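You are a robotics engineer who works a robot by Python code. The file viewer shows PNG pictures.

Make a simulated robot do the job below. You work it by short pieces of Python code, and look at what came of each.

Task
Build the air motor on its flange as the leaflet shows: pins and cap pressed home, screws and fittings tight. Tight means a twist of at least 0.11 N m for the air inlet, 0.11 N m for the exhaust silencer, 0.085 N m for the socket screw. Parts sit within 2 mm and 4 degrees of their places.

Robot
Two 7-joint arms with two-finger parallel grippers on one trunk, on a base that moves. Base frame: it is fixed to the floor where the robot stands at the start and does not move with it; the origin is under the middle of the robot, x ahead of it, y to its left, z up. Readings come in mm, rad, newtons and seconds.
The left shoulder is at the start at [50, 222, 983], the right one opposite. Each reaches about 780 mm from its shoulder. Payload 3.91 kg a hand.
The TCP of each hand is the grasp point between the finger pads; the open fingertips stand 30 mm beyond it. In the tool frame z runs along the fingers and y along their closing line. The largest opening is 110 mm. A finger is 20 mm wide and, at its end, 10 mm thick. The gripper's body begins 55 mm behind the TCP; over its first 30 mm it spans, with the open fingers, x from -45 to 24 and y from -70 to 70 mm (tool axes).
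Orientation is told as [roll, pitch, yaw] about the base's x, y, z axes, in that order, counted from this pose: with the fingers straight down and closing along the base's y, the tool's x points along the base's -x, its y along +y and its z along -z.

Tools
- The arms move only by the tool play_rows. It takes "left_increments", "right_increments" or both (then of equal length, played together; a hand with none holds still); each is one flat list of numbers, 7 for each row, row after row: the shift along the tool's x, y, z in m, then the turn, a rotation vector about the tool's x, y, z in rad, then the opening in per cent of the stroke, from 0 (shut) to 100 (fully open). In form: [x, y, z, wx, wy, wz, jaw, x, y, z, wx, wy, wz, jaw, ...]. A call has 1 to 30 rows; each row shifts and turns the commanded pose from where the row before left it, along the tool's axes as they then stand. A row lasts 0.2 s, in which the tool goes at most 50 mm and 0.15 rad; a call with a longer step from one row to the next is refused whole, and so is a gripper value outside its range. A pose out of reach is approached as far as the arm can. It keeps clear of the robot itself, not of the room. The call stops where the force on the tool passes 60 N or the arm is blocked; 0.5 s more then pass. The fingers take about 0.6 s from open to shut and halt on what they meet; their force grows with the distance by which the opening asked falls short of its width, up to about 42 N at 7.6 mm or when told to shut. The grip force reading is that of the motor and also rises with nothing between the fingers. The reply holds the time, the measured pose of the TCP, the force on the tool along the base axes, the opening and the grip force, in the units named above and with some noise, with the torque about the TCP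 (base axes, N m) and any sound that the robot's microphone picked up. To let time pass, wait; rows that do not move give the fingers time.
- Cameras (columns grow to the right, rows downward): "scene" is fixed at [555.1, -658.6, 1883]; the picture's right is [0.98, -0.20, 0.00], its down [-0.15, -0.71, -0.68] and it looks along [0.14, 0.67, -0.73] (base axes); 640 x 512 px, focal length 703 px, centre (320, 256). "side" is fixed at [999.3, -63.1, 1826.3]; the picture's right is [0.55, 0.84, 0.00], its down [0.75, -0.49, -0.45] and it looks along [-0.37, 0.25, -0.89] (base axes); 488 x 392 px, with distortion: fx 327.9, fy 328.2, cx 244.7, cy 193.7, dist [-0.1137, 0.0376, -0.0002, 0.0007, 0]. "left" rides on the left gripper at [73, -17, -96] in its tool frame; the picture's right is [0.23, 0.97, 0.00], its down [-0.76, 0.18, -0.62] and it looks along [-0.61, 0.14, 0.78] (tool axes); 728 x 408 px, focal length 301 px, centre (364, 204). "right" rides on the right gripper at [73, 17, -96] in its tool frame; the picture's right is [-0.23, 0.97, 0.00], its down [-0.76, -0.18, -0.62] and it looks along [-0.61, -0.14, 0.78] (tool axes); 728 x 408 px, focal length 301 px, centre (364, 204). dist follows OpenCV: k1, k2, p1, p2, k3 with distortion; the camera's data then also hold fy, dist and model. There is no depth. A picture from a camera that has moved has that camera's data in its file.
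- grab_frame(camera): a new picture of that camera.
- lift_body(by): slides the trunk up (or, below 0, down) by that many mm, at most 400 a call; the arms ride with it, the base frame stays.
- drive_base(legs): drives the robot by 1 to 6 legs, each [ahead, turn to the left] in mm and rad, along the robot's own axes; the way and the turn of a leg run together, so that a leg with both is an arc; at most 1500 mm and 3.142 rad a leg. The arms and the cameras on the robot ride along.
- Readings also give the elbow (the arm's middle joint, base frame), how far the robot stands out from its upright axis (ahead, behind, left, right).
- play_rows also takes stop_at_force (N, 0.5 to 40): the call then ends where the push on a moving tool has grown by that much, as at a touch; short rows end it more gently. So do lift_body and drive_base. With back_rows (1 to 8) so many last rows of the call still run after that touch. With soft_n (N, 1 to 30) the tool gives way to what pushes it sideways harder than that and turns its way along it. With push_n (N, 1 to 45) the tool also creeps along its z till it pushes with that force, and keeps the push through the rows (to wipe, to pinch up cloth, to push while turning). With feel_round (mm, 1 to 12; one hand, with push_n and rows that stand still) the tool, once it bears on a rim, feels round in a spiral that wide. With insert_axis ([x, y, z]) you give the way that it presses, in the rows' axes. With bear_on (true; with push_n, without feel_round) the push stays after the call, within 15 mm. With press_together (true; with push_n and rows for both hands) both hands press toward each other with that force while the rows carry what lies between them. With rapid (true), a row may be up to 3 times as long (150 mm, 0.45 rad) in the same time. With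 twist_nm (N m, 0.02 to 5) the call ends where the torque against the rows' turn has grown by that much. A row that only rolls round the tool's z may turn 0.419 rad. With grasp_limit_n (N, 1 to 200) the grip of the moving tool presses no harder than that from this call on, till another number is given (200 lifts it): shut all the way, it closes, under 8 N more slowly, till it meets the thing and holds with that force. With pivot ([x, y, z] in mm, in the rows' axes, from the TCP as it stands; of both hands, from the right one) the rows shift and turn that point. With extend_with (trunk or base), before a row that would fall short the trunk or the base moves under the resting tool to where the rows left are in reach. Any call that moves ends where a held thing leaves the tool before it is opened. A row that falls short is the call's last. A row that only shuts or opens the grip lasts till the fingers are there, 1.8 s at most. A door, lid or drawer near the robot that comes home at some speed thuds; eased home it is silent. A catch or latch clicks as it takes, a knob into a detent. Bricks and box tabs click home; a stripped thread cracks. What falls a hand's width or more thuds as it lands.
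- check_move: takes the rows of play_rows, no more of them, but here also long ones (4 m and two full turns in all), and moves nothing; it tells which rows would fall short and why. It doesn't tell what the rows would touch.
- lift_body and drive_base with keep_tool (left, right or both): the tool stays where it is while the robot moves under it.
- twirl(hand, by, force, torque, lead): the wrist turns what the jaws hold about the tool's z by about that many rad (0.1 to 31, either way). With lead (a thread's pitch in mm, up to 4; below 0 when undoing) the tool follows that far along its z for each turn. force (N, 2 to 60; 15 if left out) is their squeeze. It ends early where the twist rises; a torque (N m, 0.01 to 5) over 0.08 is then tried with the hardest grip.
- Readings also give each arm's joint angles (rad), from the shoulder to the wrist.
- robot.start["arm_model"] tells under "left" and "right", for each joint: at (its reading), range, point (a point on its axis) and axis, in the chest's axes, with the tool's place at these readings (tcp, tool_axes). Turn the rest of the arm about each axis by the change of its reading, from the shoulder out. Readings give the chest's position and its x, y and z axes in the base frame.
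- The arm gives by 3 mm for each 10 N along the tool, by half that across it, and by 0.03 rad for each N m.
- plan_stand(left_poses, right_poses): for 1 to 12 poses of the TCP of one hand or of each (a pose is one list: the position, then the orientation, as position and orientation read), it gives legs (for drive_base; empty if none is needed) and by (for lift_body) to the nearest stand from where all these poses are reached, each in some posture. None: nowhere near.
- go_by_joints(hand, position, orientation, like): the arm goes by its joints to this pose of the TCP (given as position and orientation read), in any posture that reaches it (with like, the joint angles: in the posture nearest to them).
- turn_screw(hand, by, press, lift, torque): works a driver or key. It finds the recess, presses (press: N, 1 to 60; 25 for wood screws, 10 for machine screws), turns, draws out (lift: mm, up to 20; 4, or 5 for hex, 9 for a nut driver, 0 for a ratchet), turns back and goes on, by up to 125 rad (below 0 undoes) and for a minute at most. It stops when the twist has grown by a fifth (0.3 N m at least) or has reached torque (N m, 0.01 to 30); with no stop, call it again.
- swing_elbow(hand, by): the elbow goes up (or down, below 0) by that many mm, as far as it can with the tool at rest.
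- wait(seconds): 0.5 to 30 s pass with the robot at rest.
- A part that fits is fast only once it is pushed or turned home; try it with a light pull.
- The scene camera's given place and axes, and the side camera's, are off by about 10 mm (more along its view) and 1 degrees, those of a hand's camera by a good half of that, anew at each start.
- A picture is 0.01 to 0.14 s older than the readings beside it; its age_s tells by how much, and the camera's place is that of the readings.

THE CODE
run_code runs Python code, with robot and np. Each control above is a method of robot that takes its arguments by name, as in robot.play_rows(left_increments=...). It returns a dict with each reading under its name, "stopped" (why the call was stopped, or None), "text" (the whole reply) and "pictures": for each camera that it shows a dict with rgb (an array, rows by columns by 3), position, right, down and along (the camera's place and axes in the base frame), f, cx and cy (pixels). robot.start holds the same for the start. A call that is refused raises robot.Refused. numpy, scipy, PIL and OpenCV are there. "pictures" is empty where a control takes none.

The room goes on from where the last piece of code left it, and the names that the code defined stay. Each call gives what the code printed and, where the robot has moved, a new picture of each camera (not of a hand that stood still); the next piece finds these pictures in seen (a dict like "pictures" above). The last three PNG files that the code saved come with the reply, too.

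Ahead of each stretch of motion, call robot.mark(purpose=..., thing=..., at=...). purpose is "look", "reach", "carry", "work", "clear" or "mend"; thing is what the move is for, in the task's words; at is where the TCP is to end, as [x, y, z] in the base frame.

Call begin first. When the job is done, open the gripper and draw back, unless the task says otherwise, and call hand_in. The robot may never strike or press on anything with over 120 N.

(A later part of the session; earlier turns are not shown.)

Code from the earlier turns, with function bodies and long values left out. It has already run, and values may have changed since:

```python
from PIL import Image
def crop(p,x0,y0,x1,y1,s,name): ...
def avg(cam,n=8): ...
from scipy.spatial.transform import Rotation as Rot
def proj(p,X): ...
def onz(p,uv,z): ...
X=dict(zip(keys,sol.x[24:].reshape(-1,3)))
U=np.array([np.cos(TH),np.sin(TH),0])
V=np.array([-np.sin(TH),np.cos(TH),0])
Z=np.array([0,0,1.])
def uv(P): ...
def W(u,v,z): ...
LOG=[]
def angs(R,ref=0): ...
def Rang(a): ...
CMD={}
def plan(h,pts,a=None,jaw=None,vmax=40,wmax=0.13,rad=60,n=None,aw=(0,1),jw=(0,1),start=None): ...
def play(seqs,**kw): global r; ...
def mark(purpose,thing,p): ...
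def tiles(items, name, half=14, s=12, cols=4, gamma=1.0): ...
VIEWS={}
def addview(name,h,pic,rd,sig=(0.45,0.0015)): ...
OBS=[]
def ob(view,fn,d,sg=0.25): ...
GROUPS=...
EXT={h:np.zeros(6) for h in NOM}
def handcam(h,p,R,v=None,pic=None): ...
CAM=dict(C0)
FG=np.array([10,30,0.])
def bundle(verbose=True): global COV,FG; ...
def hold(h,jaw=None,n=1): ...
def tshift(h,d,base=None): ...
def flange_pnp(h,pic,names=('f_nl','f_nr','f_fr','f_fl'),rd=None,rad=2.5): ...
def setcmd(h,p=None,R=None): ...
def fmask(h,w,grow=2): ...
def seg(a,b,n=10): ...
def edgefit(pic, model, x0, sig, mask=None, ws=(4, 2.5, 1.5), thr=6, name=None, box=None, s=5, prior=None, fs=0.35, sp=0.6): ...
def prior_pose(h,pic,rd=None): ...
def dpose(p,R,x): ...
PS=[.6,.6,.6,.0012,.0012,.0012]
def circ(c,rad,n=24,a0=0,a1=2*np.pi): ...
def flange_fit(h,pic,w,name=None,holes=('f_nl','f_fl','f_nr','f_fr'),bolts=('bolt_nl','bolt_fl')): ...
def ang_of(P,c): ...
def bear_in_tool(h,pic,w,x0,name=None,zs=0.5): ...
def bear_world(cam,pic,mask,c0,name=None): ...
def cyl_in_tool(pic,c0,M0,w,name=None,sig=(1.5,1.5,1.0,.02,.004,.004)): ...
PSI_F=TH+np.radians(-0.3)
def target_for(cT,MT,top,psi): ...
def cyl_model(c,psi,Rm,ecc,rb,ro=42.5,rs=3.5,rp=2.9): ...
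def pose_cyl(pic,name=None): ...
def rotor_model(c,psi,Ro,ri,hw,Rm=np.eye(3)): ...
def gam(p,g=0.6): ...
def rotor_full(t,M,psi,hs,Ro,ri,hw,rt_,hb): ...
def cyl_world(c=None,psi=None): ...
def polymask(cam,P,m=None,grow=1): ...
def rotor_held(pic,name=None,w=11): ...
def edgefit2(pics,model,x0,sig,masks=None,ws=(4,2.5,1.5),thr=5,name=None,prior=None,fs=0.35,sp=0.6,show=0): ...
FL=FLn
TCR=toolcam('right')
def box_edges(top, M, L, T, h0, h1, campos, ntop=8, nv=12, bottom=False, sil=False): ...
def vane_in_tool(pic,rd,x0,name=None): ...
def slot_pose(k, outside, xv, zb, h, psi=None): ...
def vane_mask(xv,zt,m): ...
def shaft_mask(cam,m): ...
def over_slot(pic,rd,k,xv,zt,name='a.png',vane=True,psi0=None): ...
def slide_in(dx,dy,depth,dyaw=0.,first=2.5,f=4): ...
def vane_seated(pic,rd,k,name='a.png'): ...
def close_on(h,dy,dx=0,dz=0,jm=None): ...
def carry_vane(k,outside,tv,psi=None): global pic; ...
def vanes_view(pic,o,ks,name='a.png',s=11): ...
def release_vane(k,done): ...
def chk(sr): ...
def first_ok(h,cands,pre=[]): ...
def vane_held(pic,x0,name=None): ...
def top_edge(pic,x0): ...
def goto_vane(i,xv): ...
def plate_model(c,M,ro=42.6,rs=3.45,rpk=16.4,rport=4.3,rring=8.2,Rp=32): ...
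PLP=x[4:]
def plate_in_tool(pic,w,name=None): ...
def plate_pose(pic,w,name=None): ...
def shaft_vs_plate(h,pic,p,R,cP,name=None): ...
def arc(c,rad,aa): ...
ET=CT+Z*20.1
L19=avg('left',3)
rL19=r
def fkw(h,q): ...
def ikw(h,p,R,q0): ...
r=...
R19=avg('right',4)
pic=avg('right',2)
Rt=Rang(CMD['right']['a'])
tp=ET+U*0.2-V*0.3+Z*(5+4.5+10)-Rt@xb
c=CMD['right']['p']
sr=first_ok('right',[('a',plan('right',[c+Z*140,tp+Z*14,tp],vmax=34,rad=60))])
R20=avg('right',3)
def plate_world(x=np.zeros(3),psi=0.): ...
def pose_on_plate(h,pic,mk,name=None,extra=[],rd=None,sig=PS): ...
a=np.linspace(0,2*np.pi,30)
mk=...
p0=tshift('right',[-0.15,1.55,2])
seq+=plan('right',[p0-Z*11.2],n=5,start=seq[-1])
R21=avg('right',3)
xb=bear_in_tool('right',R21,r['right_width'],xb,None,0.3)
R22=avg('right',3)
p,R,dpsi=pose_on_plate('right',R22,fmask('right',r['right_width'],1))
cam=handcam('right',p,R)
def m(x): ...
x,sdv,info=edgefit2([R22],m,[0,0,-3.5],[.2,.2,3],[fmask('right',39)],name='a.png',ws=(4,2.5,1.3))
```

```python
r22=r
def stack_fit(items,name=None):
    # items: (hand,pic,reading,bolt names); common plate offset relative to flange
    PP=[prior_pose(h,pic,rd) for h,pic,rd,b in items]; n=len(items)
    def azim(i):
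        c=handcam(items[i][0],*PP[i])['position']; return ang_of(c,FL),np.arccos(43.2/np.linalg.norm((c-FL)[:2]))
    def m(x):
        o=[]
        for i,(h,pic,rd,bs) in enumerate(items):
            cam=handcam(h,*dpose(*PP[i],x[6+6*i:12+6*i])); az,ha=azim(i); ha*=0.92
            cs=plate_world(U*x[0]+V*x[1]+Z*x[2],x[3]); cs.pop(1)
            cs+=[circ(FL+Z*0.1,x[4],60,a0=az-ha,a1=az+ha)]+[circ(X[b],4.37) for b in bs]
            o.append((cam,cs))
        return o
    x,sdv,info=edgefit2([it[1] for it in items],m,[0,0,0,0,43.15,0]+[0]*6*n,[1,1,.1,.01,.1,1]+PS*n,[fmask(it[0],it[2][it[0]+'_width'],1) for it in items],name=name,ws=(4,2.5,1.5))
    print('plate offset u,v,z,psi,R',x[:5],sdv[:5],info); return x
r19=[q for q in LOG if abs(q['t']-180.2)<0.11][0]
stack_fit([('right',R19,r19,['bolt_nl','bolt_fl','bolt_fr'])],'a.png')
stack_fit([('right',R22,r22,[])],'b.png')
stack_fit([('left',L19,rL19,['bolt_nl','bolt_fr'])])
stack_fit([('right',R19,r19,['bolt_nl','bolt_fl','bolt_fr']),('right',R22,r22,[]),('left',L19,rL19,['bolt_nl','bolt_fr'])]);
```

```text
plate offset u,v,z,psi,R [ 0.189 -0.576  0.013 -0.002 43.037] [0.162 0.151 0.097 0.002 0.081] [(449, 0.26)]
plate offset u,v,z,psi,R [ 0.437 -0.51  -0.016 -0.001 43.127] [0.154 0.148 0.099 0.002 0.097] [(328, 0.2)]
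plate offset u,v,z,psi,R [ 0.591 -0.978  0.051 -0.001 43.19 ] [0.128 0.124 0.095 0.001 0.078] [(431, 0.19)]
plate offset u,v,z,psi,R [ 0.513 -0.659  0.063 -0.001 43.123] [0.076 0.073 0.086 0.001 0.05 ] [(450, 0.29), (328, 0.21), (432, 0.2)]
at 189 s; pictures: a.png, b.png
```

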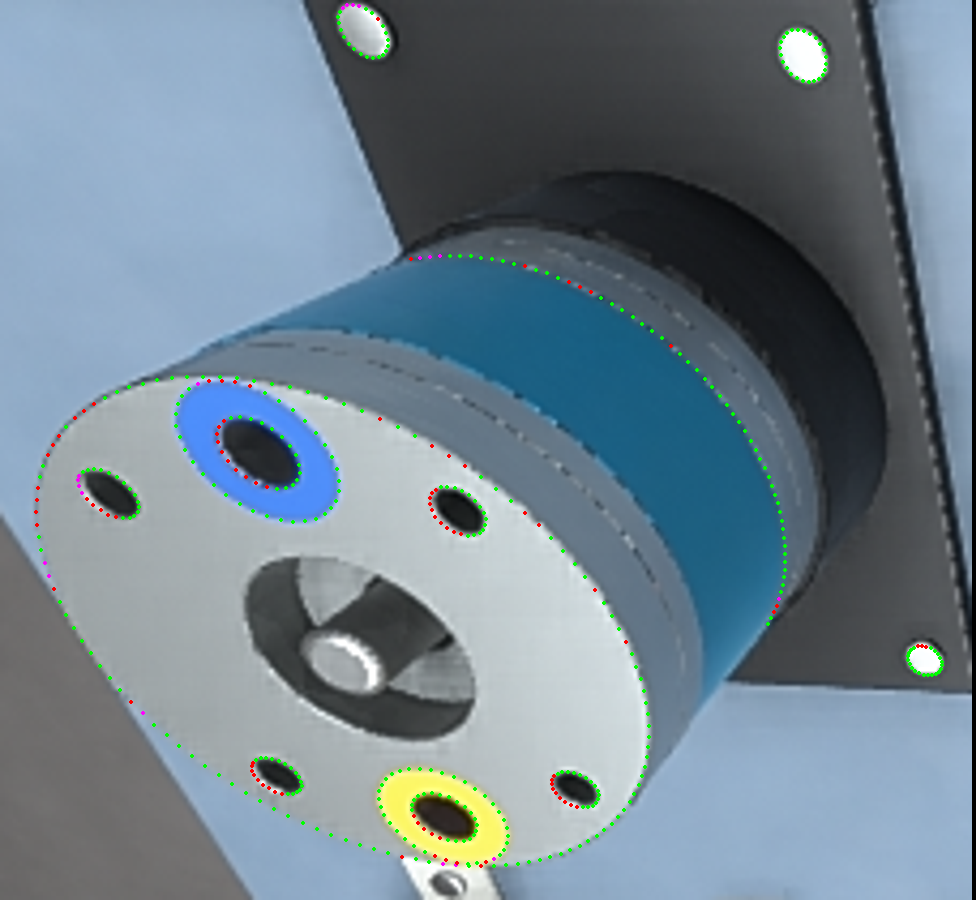

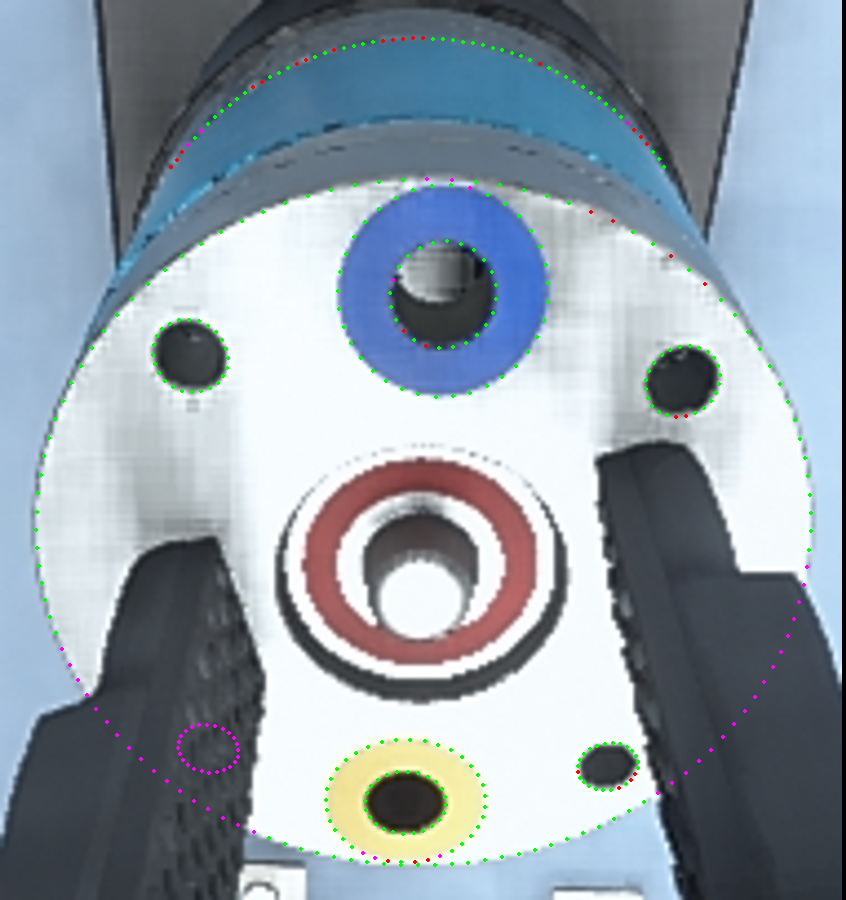

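```python
print(PS,PLP,FG,ET,uv(ET))
print({k:uv(v).round(1).tolist() for k,v in X.items()})
print(list(CAM))
import os; print(os.getcwd(), sorted(os.listdir('.'))[:100])
```

```text
[0.6, 0.6, 0.6, 0.0012, 0.0012, 0.0012] [42.657  3.71  16.501  5.145 10.15  32.04 ] [ 9.505 30.06   0.912] [726.742 253.31  930.263] [  5.889  -1.417 930.263]
{'bolt_nl': [-36.4, 66.1, 810.6], 'bolt_nr': [-37.0, -68.9, 810.6], 'bolt_fr': [48.0, -69.3, 810.6], 'bolt_fl': [48.5, 65.9, 810.6], 'f_nl': [-18.6, 23.3, 870.1], 'f_nr': [-18.9, -26.0, 870.1], 'f_pr': [14.8, -35.2, 870.1], 'f_fr': [30.4, -26.2, 870.1], 'f_fl': [30.7, 23.1, 870.1], 'f_pl': [15.0, 32.0, 870.1], 'e_y': [-67.5, 141.2, 820.9], 'e_b': [-35.4, 196.3, 820.9], 'e_1': [-85.2, 159.8, 820.9], 'e_2': [-59.9, 202.5, 820.9], 'e_3': [-17.3, 177.6, 820.9], 'e_4': [-42.3, 135.0, 820.9], 'b1': [174.9, 44.2, 809.8], 'b2': [175.7, 266.2, 809.8], 'rot_top': [-12.5, 348.2, 895.2], 'rot_bolt': [-13.1, 306.7, 804.9], 'yel': [-25.7, -315.0, 853.0], 'blu': [-25.4, -279.7, 855.5], 'pin1': [-25.0, -207.2, 825.0], 'pin2': [-25.2, -243.2, 825.0], 's1': [64.9, -210.7, 875.6], 's4': [64.2, -312.4, 875.6], 'v1': [-114.8, -191.0, 842.0], 'v6': [-115.2, -349.8, 842.0], 'c1': [266.8, -117.9, 839.7], 'c2': [313.3, -134.8, 839.7], 'c3': [310.2, -169.7, 839.7], 'c4': [296.2, -181.3, 839.7], 'c5': [249.8, -164.4, 839.7], 'c6': [246.6, -146.6, 839.7], 'pbL': [-24.8, -174.3, 804.8], 'pbR': [-25.8, -348.3, 804.8], 'pr_fl': [-8.0, -186.4, 811.0], 'pr_nl': [-41.9, -186.2, 811.0], 's2': [64.8, -244.5, 875.6], 'sbL': [65.1, -179.6, 804.8], 'sbR': [64.3, -343.6, 804.8], 'sr_fl': [80.5, -192.2, 834.1], 'sr_nl': [50.2, -192.1, 834.1], 'vbL': [-114.7, -158.7, 804.8], 'vbR': [-115.8, -382.9, 804.8], 'rh_a': [16.2, 317.5, 834.8], 'rh_b': [-42.7, 317.7, 834.8], 'rh_c': [-42.3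, 376.2, 834.8], 'v2': [-114.9, -222.8, 842.0], 'v3': [-115.1, -254.8, 842.0], 'v4': [-115.1, -286.8, 842.0], 'v5': [-115.3, -318.9, 842.0]}
['scene', 'side', 'left', 'right', 'L1', 'R1', 'R2', 'R3', 'R5', 'R8', 'R9', 'R11', 'L2', 'L7', 'L4', 'R17', 'L8', 'L13', 'L20', 'R19']
/workdir/runs/start0 ['.link', '.mark', '.new', '.shown', 'a.png', 'b.png', 'now.json', 'pics', 'printed.txt']
at 189 s; pictures: none, as the robot has not moved
```

```python
sc=avg('scene',10); sd=avg('side',10); R30=avg('right',8); L30=avg('left',8)
q=proj(CAM['scene'],[W(0,-100,850)])[0]; print(q)
crop(gam(sc,0.8),int(q[0]-130),int(q[1]-90),int(q[0]+130),int(q[1]+90),5,'a.png')
O=np.vstack([gam(R30,.8)['rgb'],gam(L30,.7)['rgb']]); Image.fromarray(O).resize((1092,1224),Image.BICUBIC).save('b.png')
Image.fromarray(np.hstack([sc['rgb'],np.pad(sd['rgb'],((0,120),(0,0),(0,0)))])).save('c.png')
print(robot.start.keys())
print(R30['r']['text'])
```

```text
[335.728 298.455]
dict_keys(['stopped', 'text', 't', 'left_position', 'left_orientation', 'left_contact_force', 'left_ft_torque', 'left_width', 'left_finger_force', 'left_joint angles', 'left_elbow', 'right_position', 'right_orientation', 'right_contact_force', 'right_ft_torque', 'right_width', 'right_finger_force', 'right_joint angles', 'right_elbow', 'trunk travel left (down, up)', 'robot x, y, heading', 'stands out', 'chest position', 'chest axes', 'pictures', 'arm_model'])
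taken
at 189 s; pictures: a.png, b.png, c.png
```

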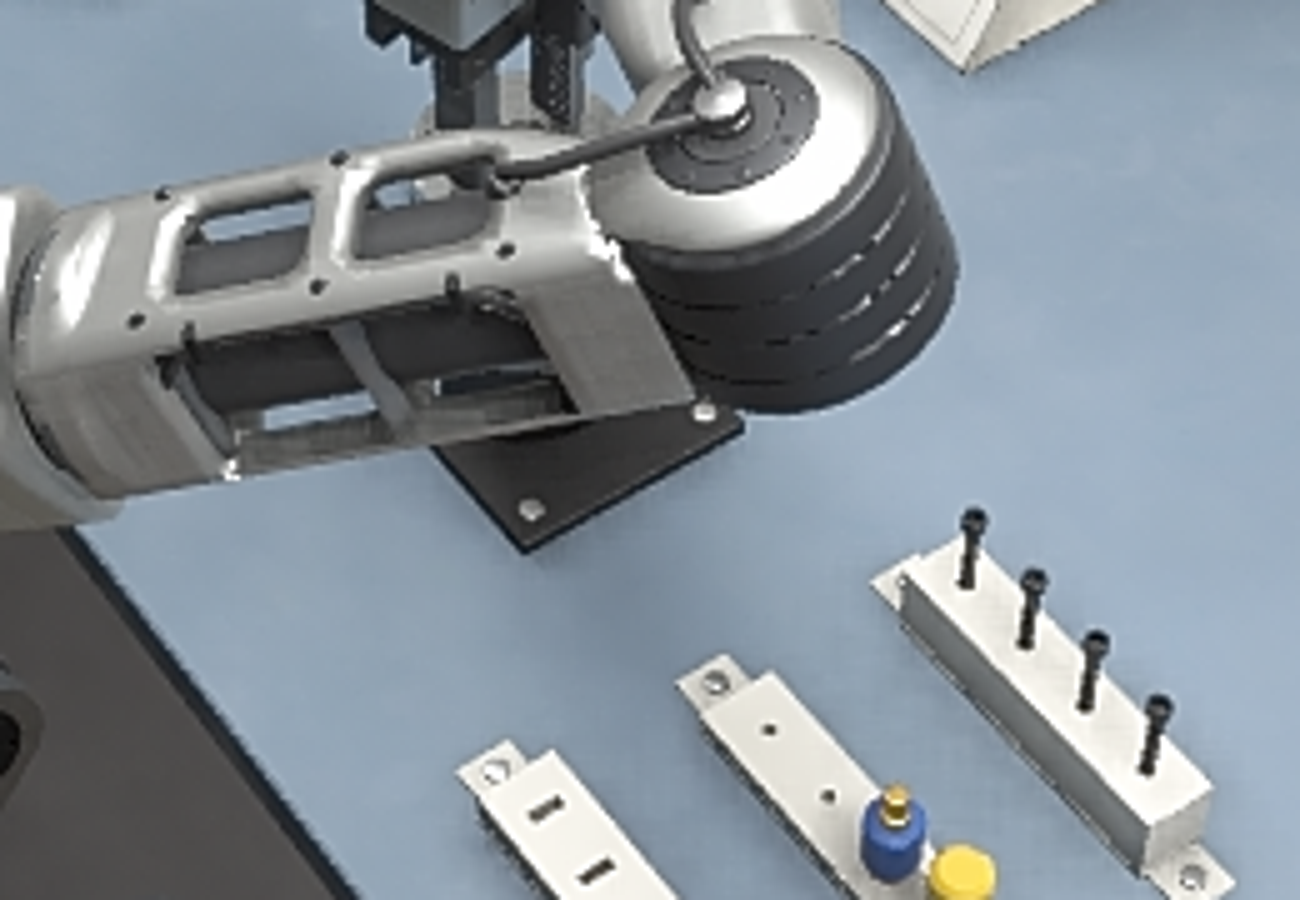

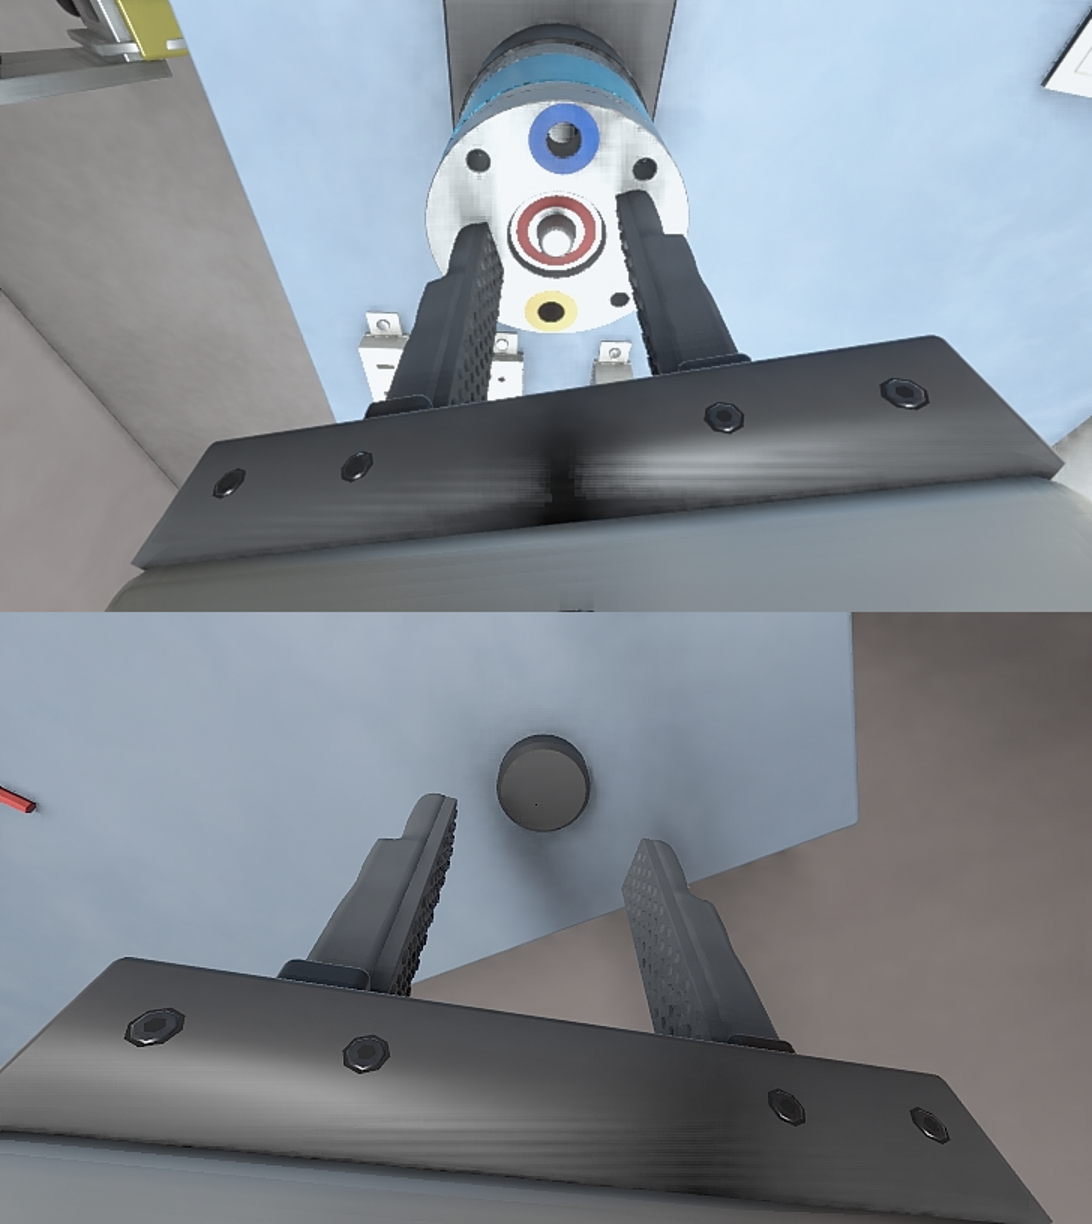

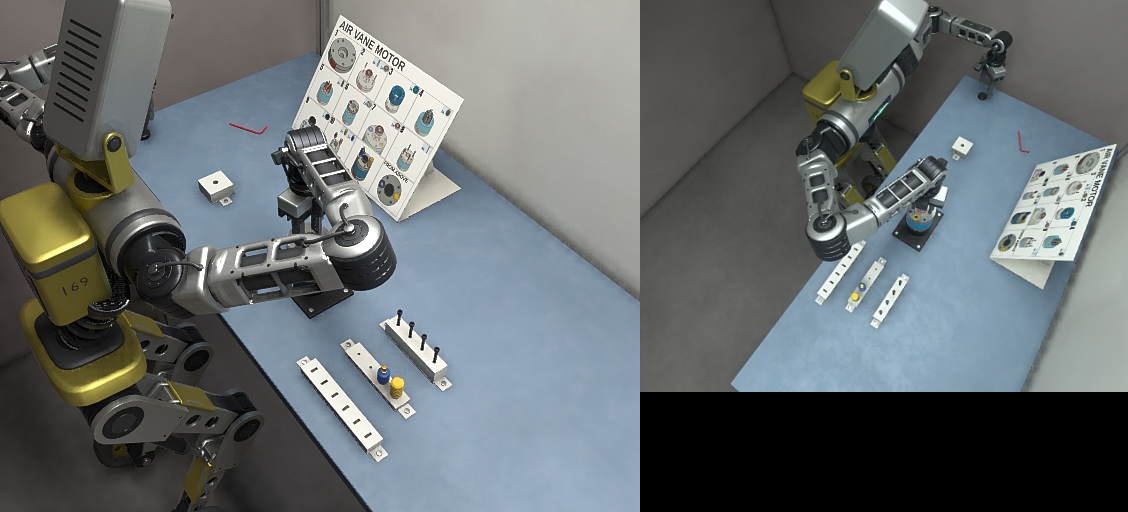

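```python
sc=avg('scene',16); sd=avg('side',16)
crop(sc,290,10,470,230,6,'a.png')
crop(sd,345,135,485,275,8,'b.png')
print(sorted(os.listdir('pics'))[:20], len(os.listdir('pics')))
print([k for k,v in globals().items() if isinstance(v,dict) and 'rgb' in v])
```

```text
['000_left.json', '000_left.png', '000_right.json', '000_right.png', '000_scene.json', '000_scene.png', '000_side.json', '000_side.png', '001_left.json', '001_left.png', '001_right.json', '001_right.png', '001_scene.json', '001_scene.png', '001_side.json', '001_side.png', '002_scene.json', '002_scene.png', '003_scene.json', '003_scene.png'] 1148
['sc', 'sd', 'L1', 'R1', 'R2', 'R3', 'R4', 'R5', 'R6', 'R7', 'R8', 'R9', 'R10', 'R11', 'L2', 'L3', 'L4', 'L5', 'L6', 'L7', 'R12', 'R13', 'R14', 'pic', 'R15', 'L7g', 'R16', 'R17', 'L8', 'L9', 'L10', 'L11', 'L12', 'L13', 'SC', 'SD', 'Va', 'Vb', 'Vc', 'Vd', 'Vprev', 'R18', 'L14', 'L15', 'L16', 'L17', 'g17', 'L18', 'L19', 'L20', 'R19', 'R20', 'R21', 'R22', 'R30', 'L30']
at 189 s; pictures: a.png, b.png
```

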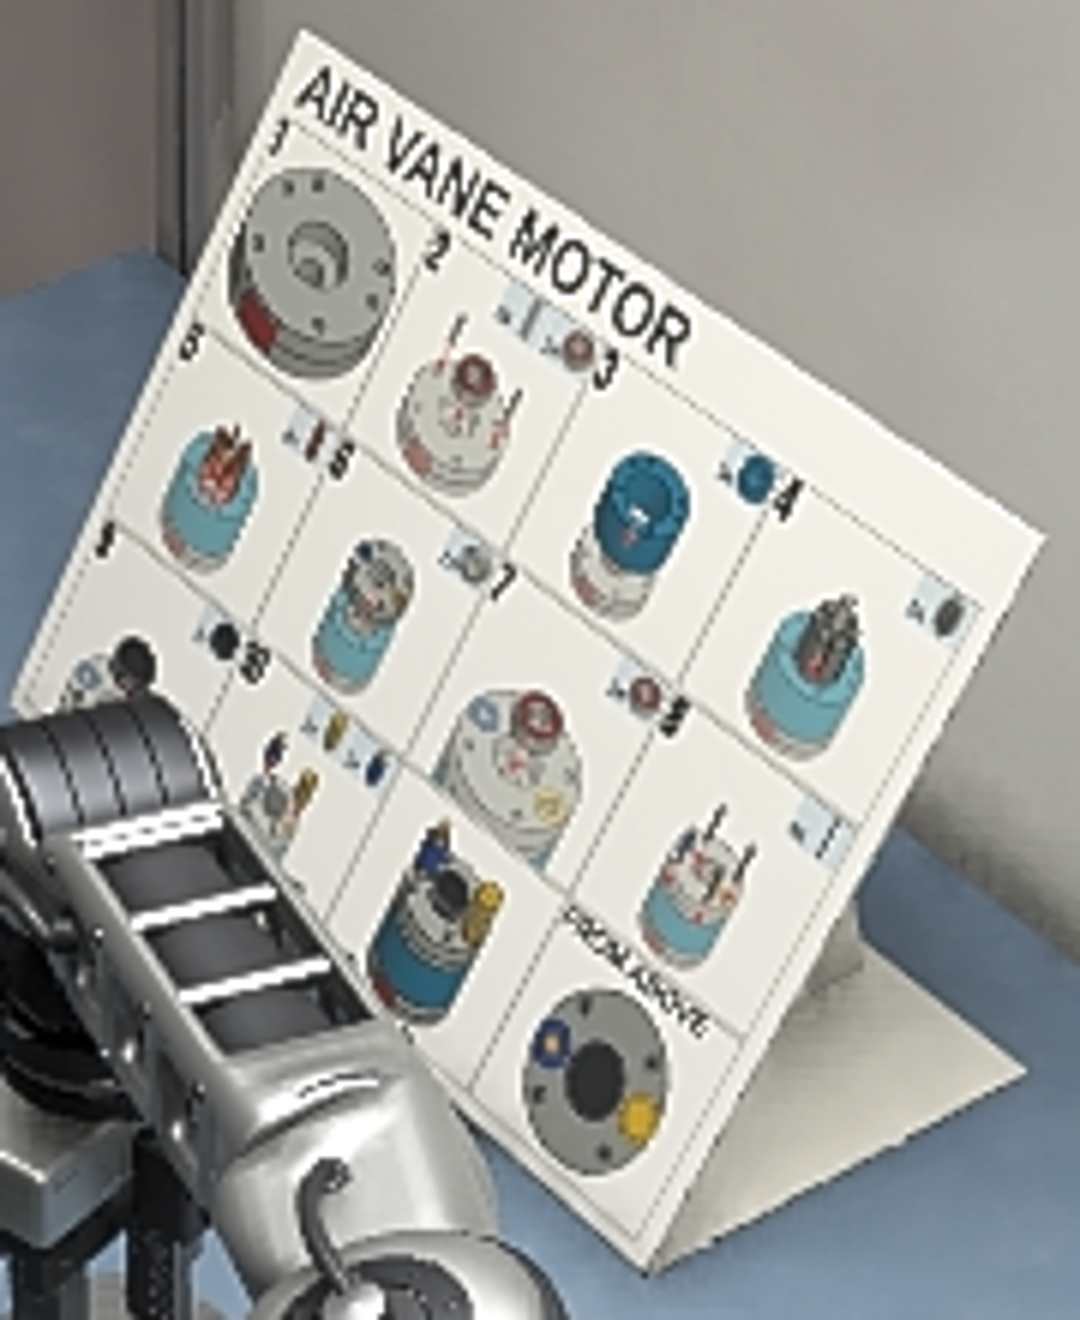

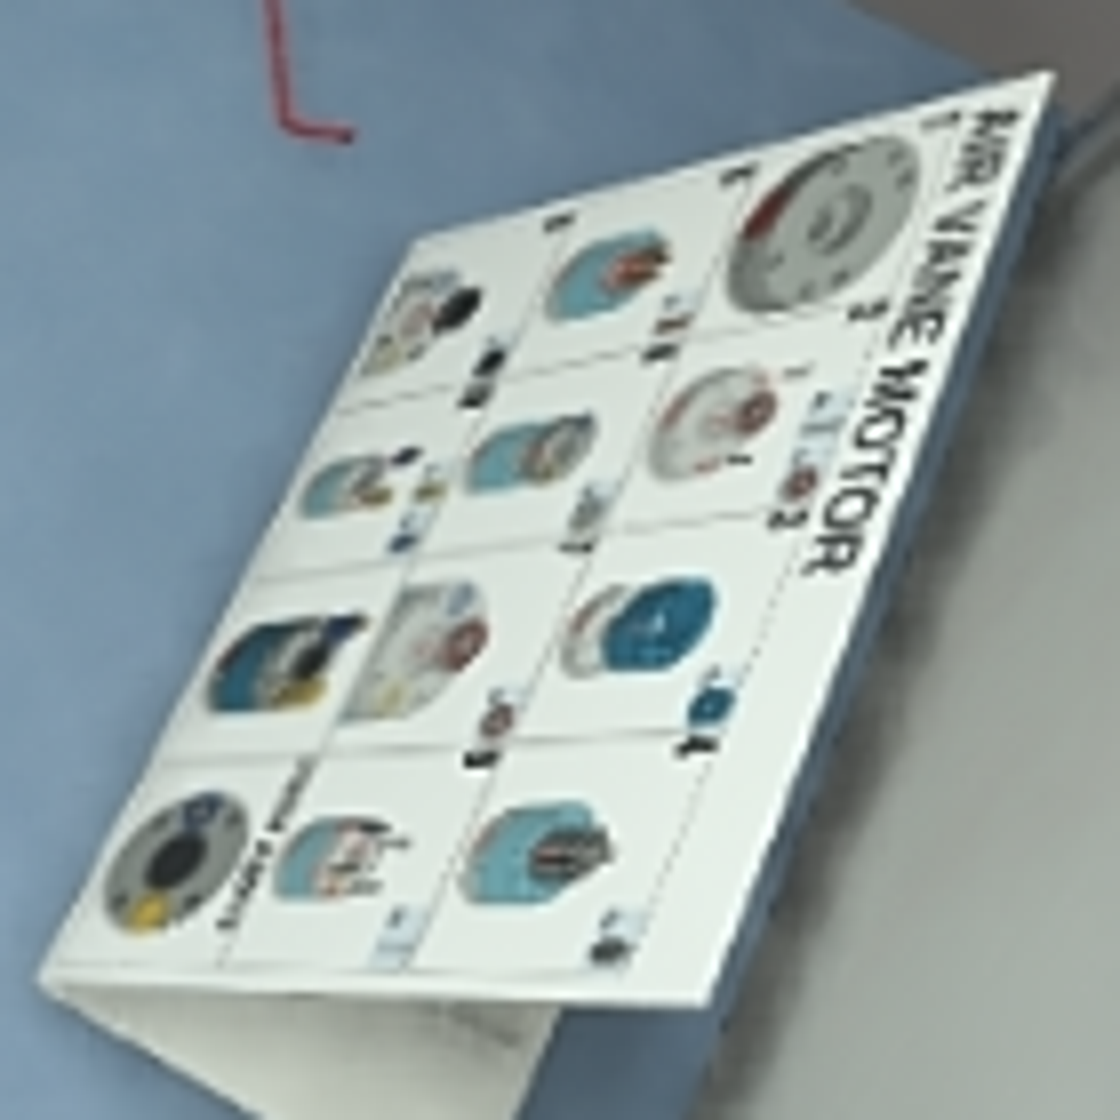

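```python
X['s3']=X['s2']+(X['s4']-X['s2'])/2
SZ=875.7
p=X['s1'].copy(); p[2]=SZ+30+5
c=CMD['right']['p']
seq=plan('right',[c+Z*30, W(55,-175,975), np.r_[p[:2],945], p],jaw=22,rad=30,jw=(0.25,0.8))
seq=first_ok('right',[('a',seq)])
mark('reach','socket screw',p-Z*11.5)
play({'right':seq})
R31=avg('right',8)
crop(gam(R31,.8),264,60,464,260,5,'a.png')
pp,RR=prior_pose('right',R31); print(uv(pp), (X['s1']-pp)@RR)
```

```text
path a 10
right t 191.4 uvz [  63.4 -213.1  908.7] meas-cmd [-1.4 -2.3 -2. ] ang [ 0.005 -0.001  0.002] F [-0.2, -0.6, 0.1] T [-0.02, -0.02, -0.01] w 24.6 g 0.1 q [1.969, 1.234, -1.998, 1.859, -1.461, 1.484, -1.246] chz 1083.1
[  64.588 -212.677  907.982] [ 1.753  0.687 32.431]
at 191 s; pictures: scene, right, side, a.png
```

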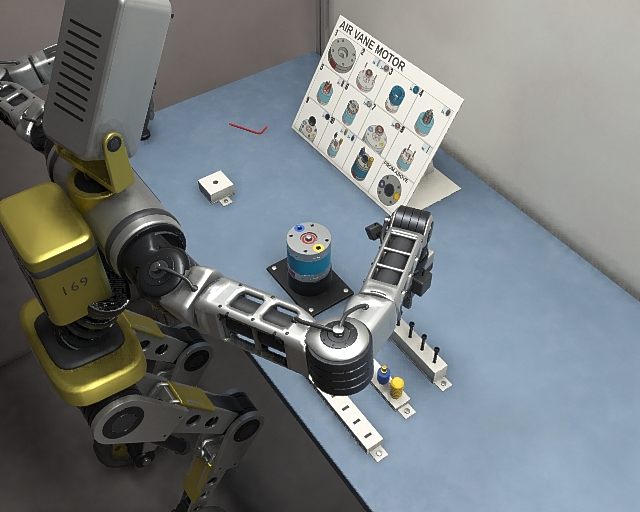

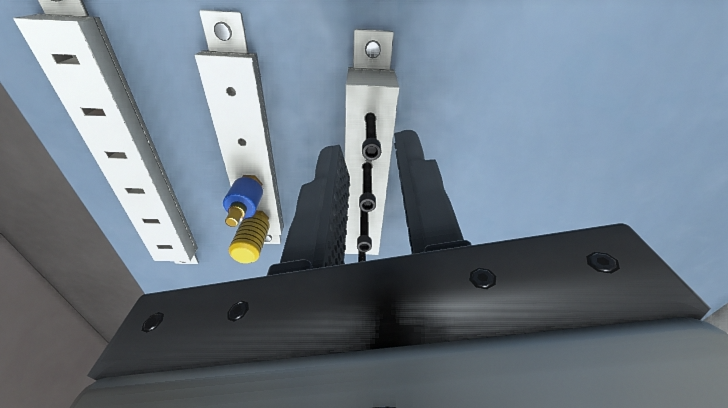

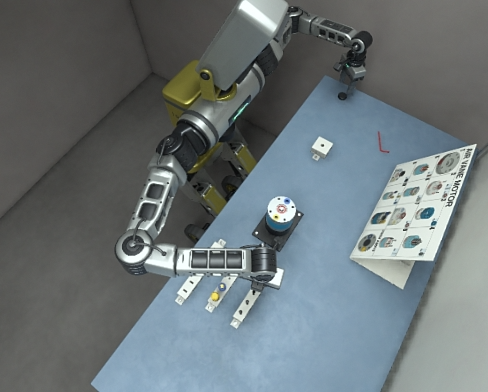

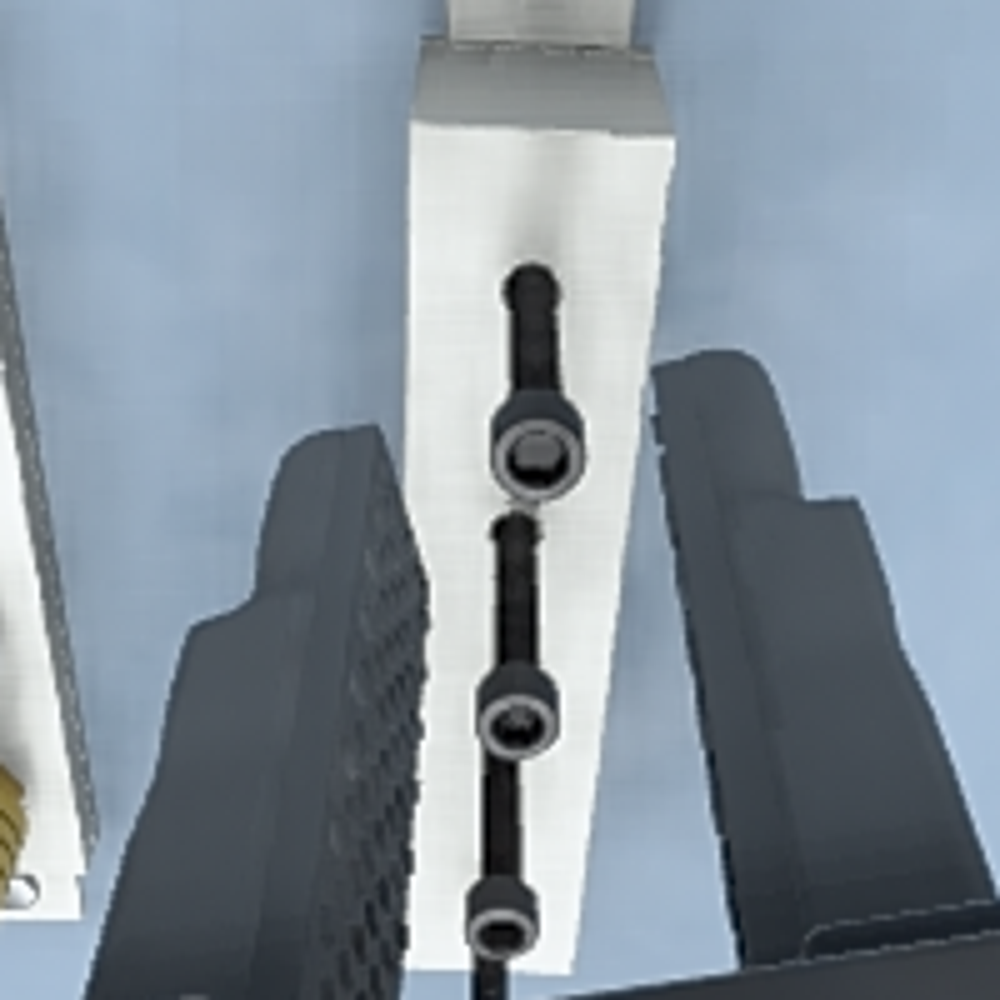

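```python
R31=avg('right',16)
g=gam(R31,.6)
tiles([(g,(371.5,150),'h1'),(g,(370.3,119),'b1'),(g,(367.5,204),'h2'),(g,(367,167),'b2'),(g,(364.5,245),'h3'),(g,(373,49),'sbL')],'a.png',half=15,s=14,cols=3)
cam=handcam('right',pp,RR)
for k in ['s1','s2','s3','sbL','sr_fl','sr_nl','pbL','blu','yel']: print(k,proj(cam,X[k]))
print(proj(cam,[np.r_[X['s1'][:2],834.1],np.r_[X['s2'][:2],834.1]]))
```

```text
s1 [[371.35  150.502]]
s2 [[367.358 203.692]]
s3 [[363.976 245.253]]
sbL [[372.977  48.518]]
sr_fl [[399.815  86.418]]
sr_nl [[346.102  83.485]]
pbL [[221.991  30.41 ]]
blu [[231.981 220.256]]
yel [[243.332 252.461]]
[[370.171 116.66 ]
 [366.939 164.921]]
at 191 s; pictures: a.png
```

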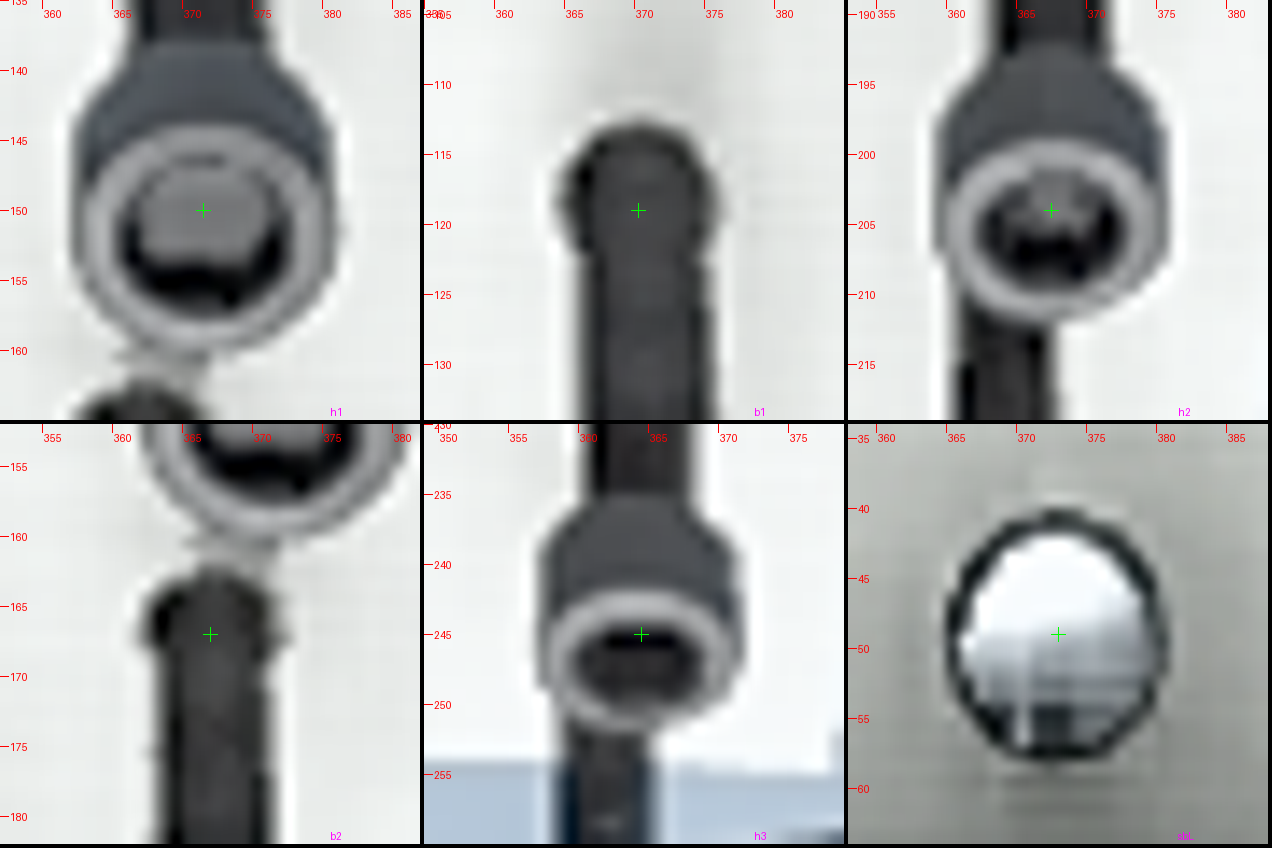

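```python
g=gam(R31,.8)
tiles([(g,tuple(proj(cam,X[k])[0]+[0,1]),k) for k in ['sr_fl','sr_nl','pbL','pr_fl','pr_nl','blu','yel','vbL']],'a.png',half=14,s=12,cols=4)
crop(g,205,160,285,275,10,'b.png')
print([(o[0],o[1],o[2]) for o in OBS if o[1] in('s1','s2','s4','blu','yel')])
print(GROUPS)
```

```text
[('scene', 'yel', array([397.5, 382. ])), ('side', 'yel', array([214.8, 296.6])), ('scene', 'blu', array([384.25, 367.  ])), ('side', 'blu', array([221.8, 286.2])), ('right', 'blu', array([452.25, 245.25])), ('scene', 's1', array([400.  , 311.25])), ('side', 's1', array([260.6, 281.6])), ('scene', 's4', array([437., 349.])), ('side', 's4', array([240.8, 311.6])), ('R1', 's1', array([192., 102.])), ('R1', 's2', array([170.222, 107.333])), ('R1', 's4', array([126.444, 117.333])), ('R1', 'yel', array([86.222, 44.667])), ('R1', 'blu', array([108.444,  39.111])), ('R2', 's1', array([586.857, 140.286])), ('R2', 's2', array([571.429, 200.   ])), ('R3', 's1', array([667.3, 207.2])), ('R8', 's2', array([671.2, 201.3]))]
[['bolt_nl', 'bolt_nr', 'bolt_fr', 'bolt_fl'], ['f_nl', 'f_nr', 'f_pr', 'f_fr', 'f_fl', 'f_pl'], ['e_y', 'e_b', 'e_1', 'e_2', 'e_3', 'e_4'], ['c1', 'c2', 'c3', 'c4', 'c5', 'c6'], ['b1', 'b2'], ['s1', 's2', 's4'], ['v1', 'v2', 'v3', 'v4', 'v5', 'v6'], ['pin1', 'pin2'], ['vbL', 'vbR', 'pbL', 'pbR', 'sbL', 'sbR'], ['pr_nl', 'pr_fl'], ['sr_nl', 'sr_fl'], ['rh_a', 'rh_b', 'rh_c']]
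at 191 s; pictures: a.png, b.png
```

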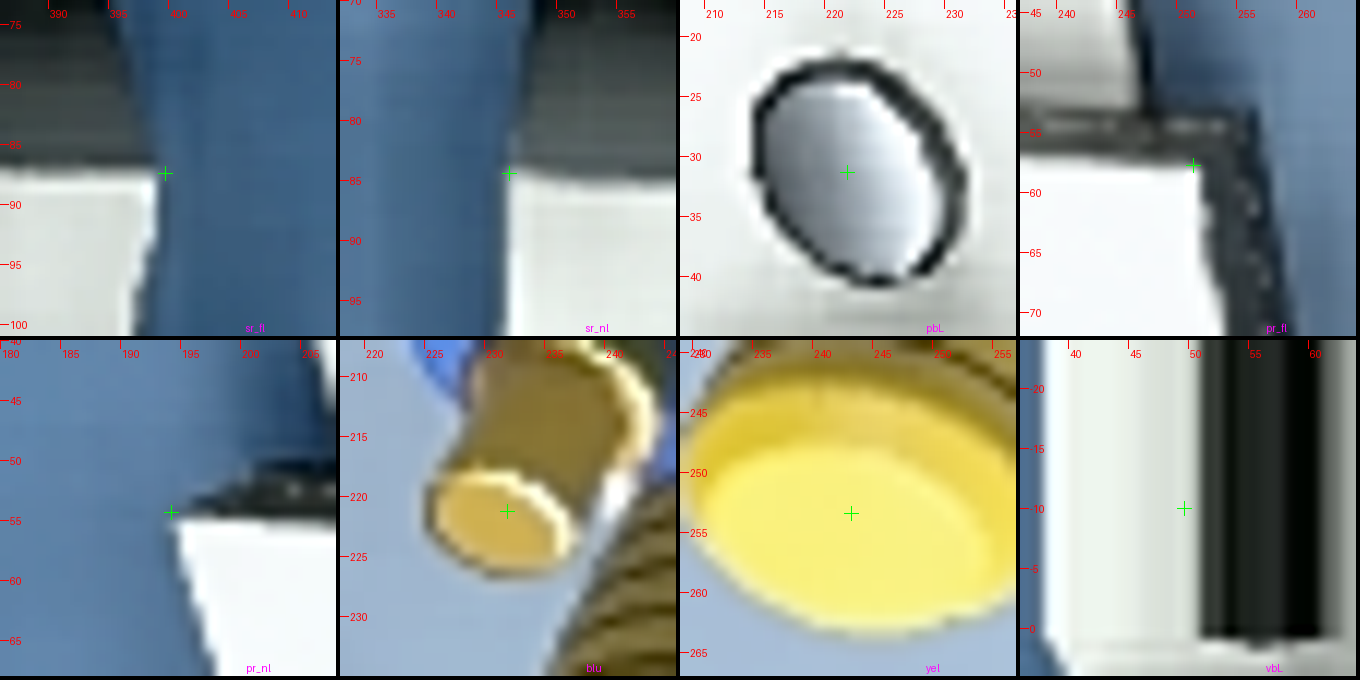

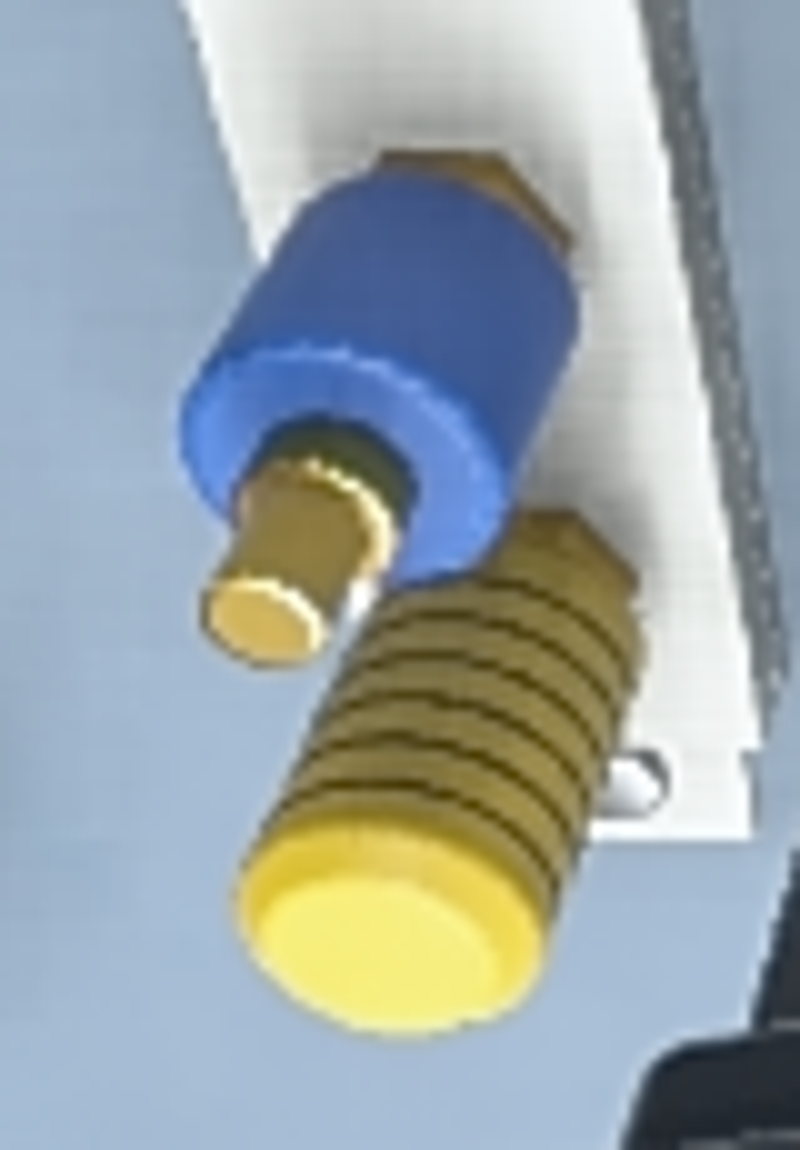

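```python
print(addview('R31','right',R31,r))
ob('R31',None,{'s1':(371.55,151.7),'s2':(367.5,205.4),'s3':(364.4,246.7),'sbL':(372.9,49.5),'sr_fl':(399.2,87.2),'sr_nl':(345.9,84.2),'pbL':(222.6,31.6),'pr_fl':(251.9,57.9),'pr_nl':(194.4,54.9),'blu':(231.4,222.2),'yel':(242.6,255.0)},0.3)
ob('scene',None,{'s3':tuple(proj(CAM['scene'],X['s3'])[0])},1.0)
GROUPS[5].append('s3')
EXT_old={h:EXT[h].copy() for h in EXT}; FG_old=FG.copy(); X_old={k:v.copy() for k,v in X.items()}; CAM_old=dict(CAM)
ks=bundle()
print({h:(EXT[h]-EXT_old[h]).round(4) for h in EXT})
for k in ['s1','s2','s3','s4','blu','yel','f_fl','f_nl','f_nr','f_fr','sr_fl','pr_fl']: print(k,uv(X[k]).round(2),(X[k]-X_old[k]).round(2))
vw=VIEWS['R31']; pp,RR=dpose(vw['p'],vw['R'],vw['d']); print(uv(pp),(X['s1']-pp)@RR, angs(RR,-1.3))
for q_ in [(370.3,118.0),(367,166.3)]: print(uv(onz(CAM['R31'],q_,X['sr_fl'][2])))
```

```text
(array([ 1.86,  1.62, -1.44]), array([ 0.003, -0.001,  0.001]))
cost 81.1840427751724 670 FG [ 9.506 30.058  0.919]
left [-4.242  0.895  2.42 ] [-4.198 -2.833  2.483] +- [0.389 0.396 0.515] [2.203 2.459 1.567]
right [ 0.693 -2.661 -3.69 ] [ 7.072 -8.09  -1.701] +- [0.276 0.209 0.513] [1.164 1.343 1.04 ]
left [ 0.28  0.37 -0.27] [ 0.8 -0.7  0.1]
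right [-0.02  0.89  0.81] [-0.8 -3.4  1.7]
L1 [-0.14 -0.03 -0.05] [-0.   0.2 -0.1]
R1 [ 0.5  -0.49  0.26] [-0.7 -0.2  0.1]
R2 [-0.14 -0.55  0.32] [-0.2  0.4  1. ]
R3 [-0.25  0.46 -0.71] [-0.5  0.3  0.2]
R5 [-0.2  -0.07  0.3 ] [ 0.1 -0.2  0.3]
R8 [-0.04 -0.01 -0.15] [ 0.3 -0.5 -0.7]
R9 [-0. -0. -0.] [ 0.  0. -0.]
R11 [-0.34  0.36  0.23] [0.1 0.  0. ]
L2 [ 0.07 -0.2  -0.09] [-0.1 -0.   0. ]
L4 [0. 0. 0.] [ 0. -0. -0.]
L7 [ 0.08 -0.15 -0.08] [-0.1 -0.8 -0.4]
R17 [ 0.34 -0.42  0.26] [-0.2 -0.1 -0.2]
L8 [0.13 0.55 0.08] [0.2 0.7 0.4]
L13 [ 0.33 -0.06  0.05] [-0.1 -0.2  0.1]
R18 [ 0.  0. -0.] [-0. -0. -0.]
L20 [ 0. -0. -0.] [-0. -0. -0.]
R19 [ 0.  0. -0.] [-0.  0. -0.]
R31 [-0.2   0.24 -0.42] [ 0.9  0.4 -0.3]
 bad right blu [0.12 2.87]
[[0.0, -0.1], [-0.1, -0.1], [0.1, 0.2], [-0.2, 0.4], [0.1, 0.0], [-0.1, -0.2], [0.1, -0.1], [-0.1, 0.2], [0.1, -0.0], [-0.1, 0.2], [-0.3, 0.7], [-0.1, -0.4]]
{'right': array([-0.065,  0.046, -0.052,  0.   ,  0.001,  0.   ]), 'left': array([ 0.011,  0.028, -0.026,  0.   ,  0.   ,  0.   ])}
s1 [  64.87 -210.78  875.68] [ 0.03 -0.04  0.13]
s2 [  64.8  -244.72  875.68] [ 0.11 -0.18  0.13]
s3 [  64.69 -278.78  875.68] [ 0.29 -0.21  0.13]
s4 [  64.27 -312.6   875.68] [ 0.08 -0.14  0.13]
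blu [ -25.51 -279.72  856.52] [-0.08 -0.03  0.99]
yel [ -25.73 -314.97  854.57] [-0.09  0.06  1.62]
f_fl [ 30.69  23.06 870.16] [ 0.04 -0.04  0.09]
f_nl [-18.63  23.27 870.16] [ 0.03 -0.05  0.09]
f_nr [-18.88 -26.01 870.15] [ 0.03 -0.05  0.1 ]
f_fr [ 30.44 -26.22 870.16] [ 0.04 -0.05  0.1 ]
sr_fl [  80.01 -191.94  834.8 ] [-0.5   0.05  0.7 ]
pr_fl [  -7.92 -186.54  810.95] [ 0.1  -0.1  -0.06]
[  64.493 -212.382  907.564] [ 1.363  0.69  31.886] [-1.295 -0.002  0.004]
[  64.837 -210.702  834.797]
[  64.701 -244.49   834.797]
at 191 s; pictures: none, as the robot has not moved
```

```python
p=tshift('right',[1.36,0.69,8.4])
seq=plan('right',[p],jaw=16,n=3)
seq+=[dict(seq[-1],jaw=0.)]
mark('reach','socket screw',p)
play({'right':seq})
R32=avg('right',8)
crop(gam(R32,.6),314,90,424,220,7,'a.png')
```

```text
right t 192.7 uvz [  65.3 -211.4  902.6] meas-cmd [ 0.2 -2.1  0.3] ang [ 0.002 -0.002  0.006] F [-0.3, -0.4, 1.5] T [-0.01, -0.04, 0.02] w 8.4 g 42.2 q [1.955, 1.23, -2.002, 1.859, -1.47, 1.466, -1.243] chz 1083.1
at 193 s; pictures: scene, right, side, a.png
```

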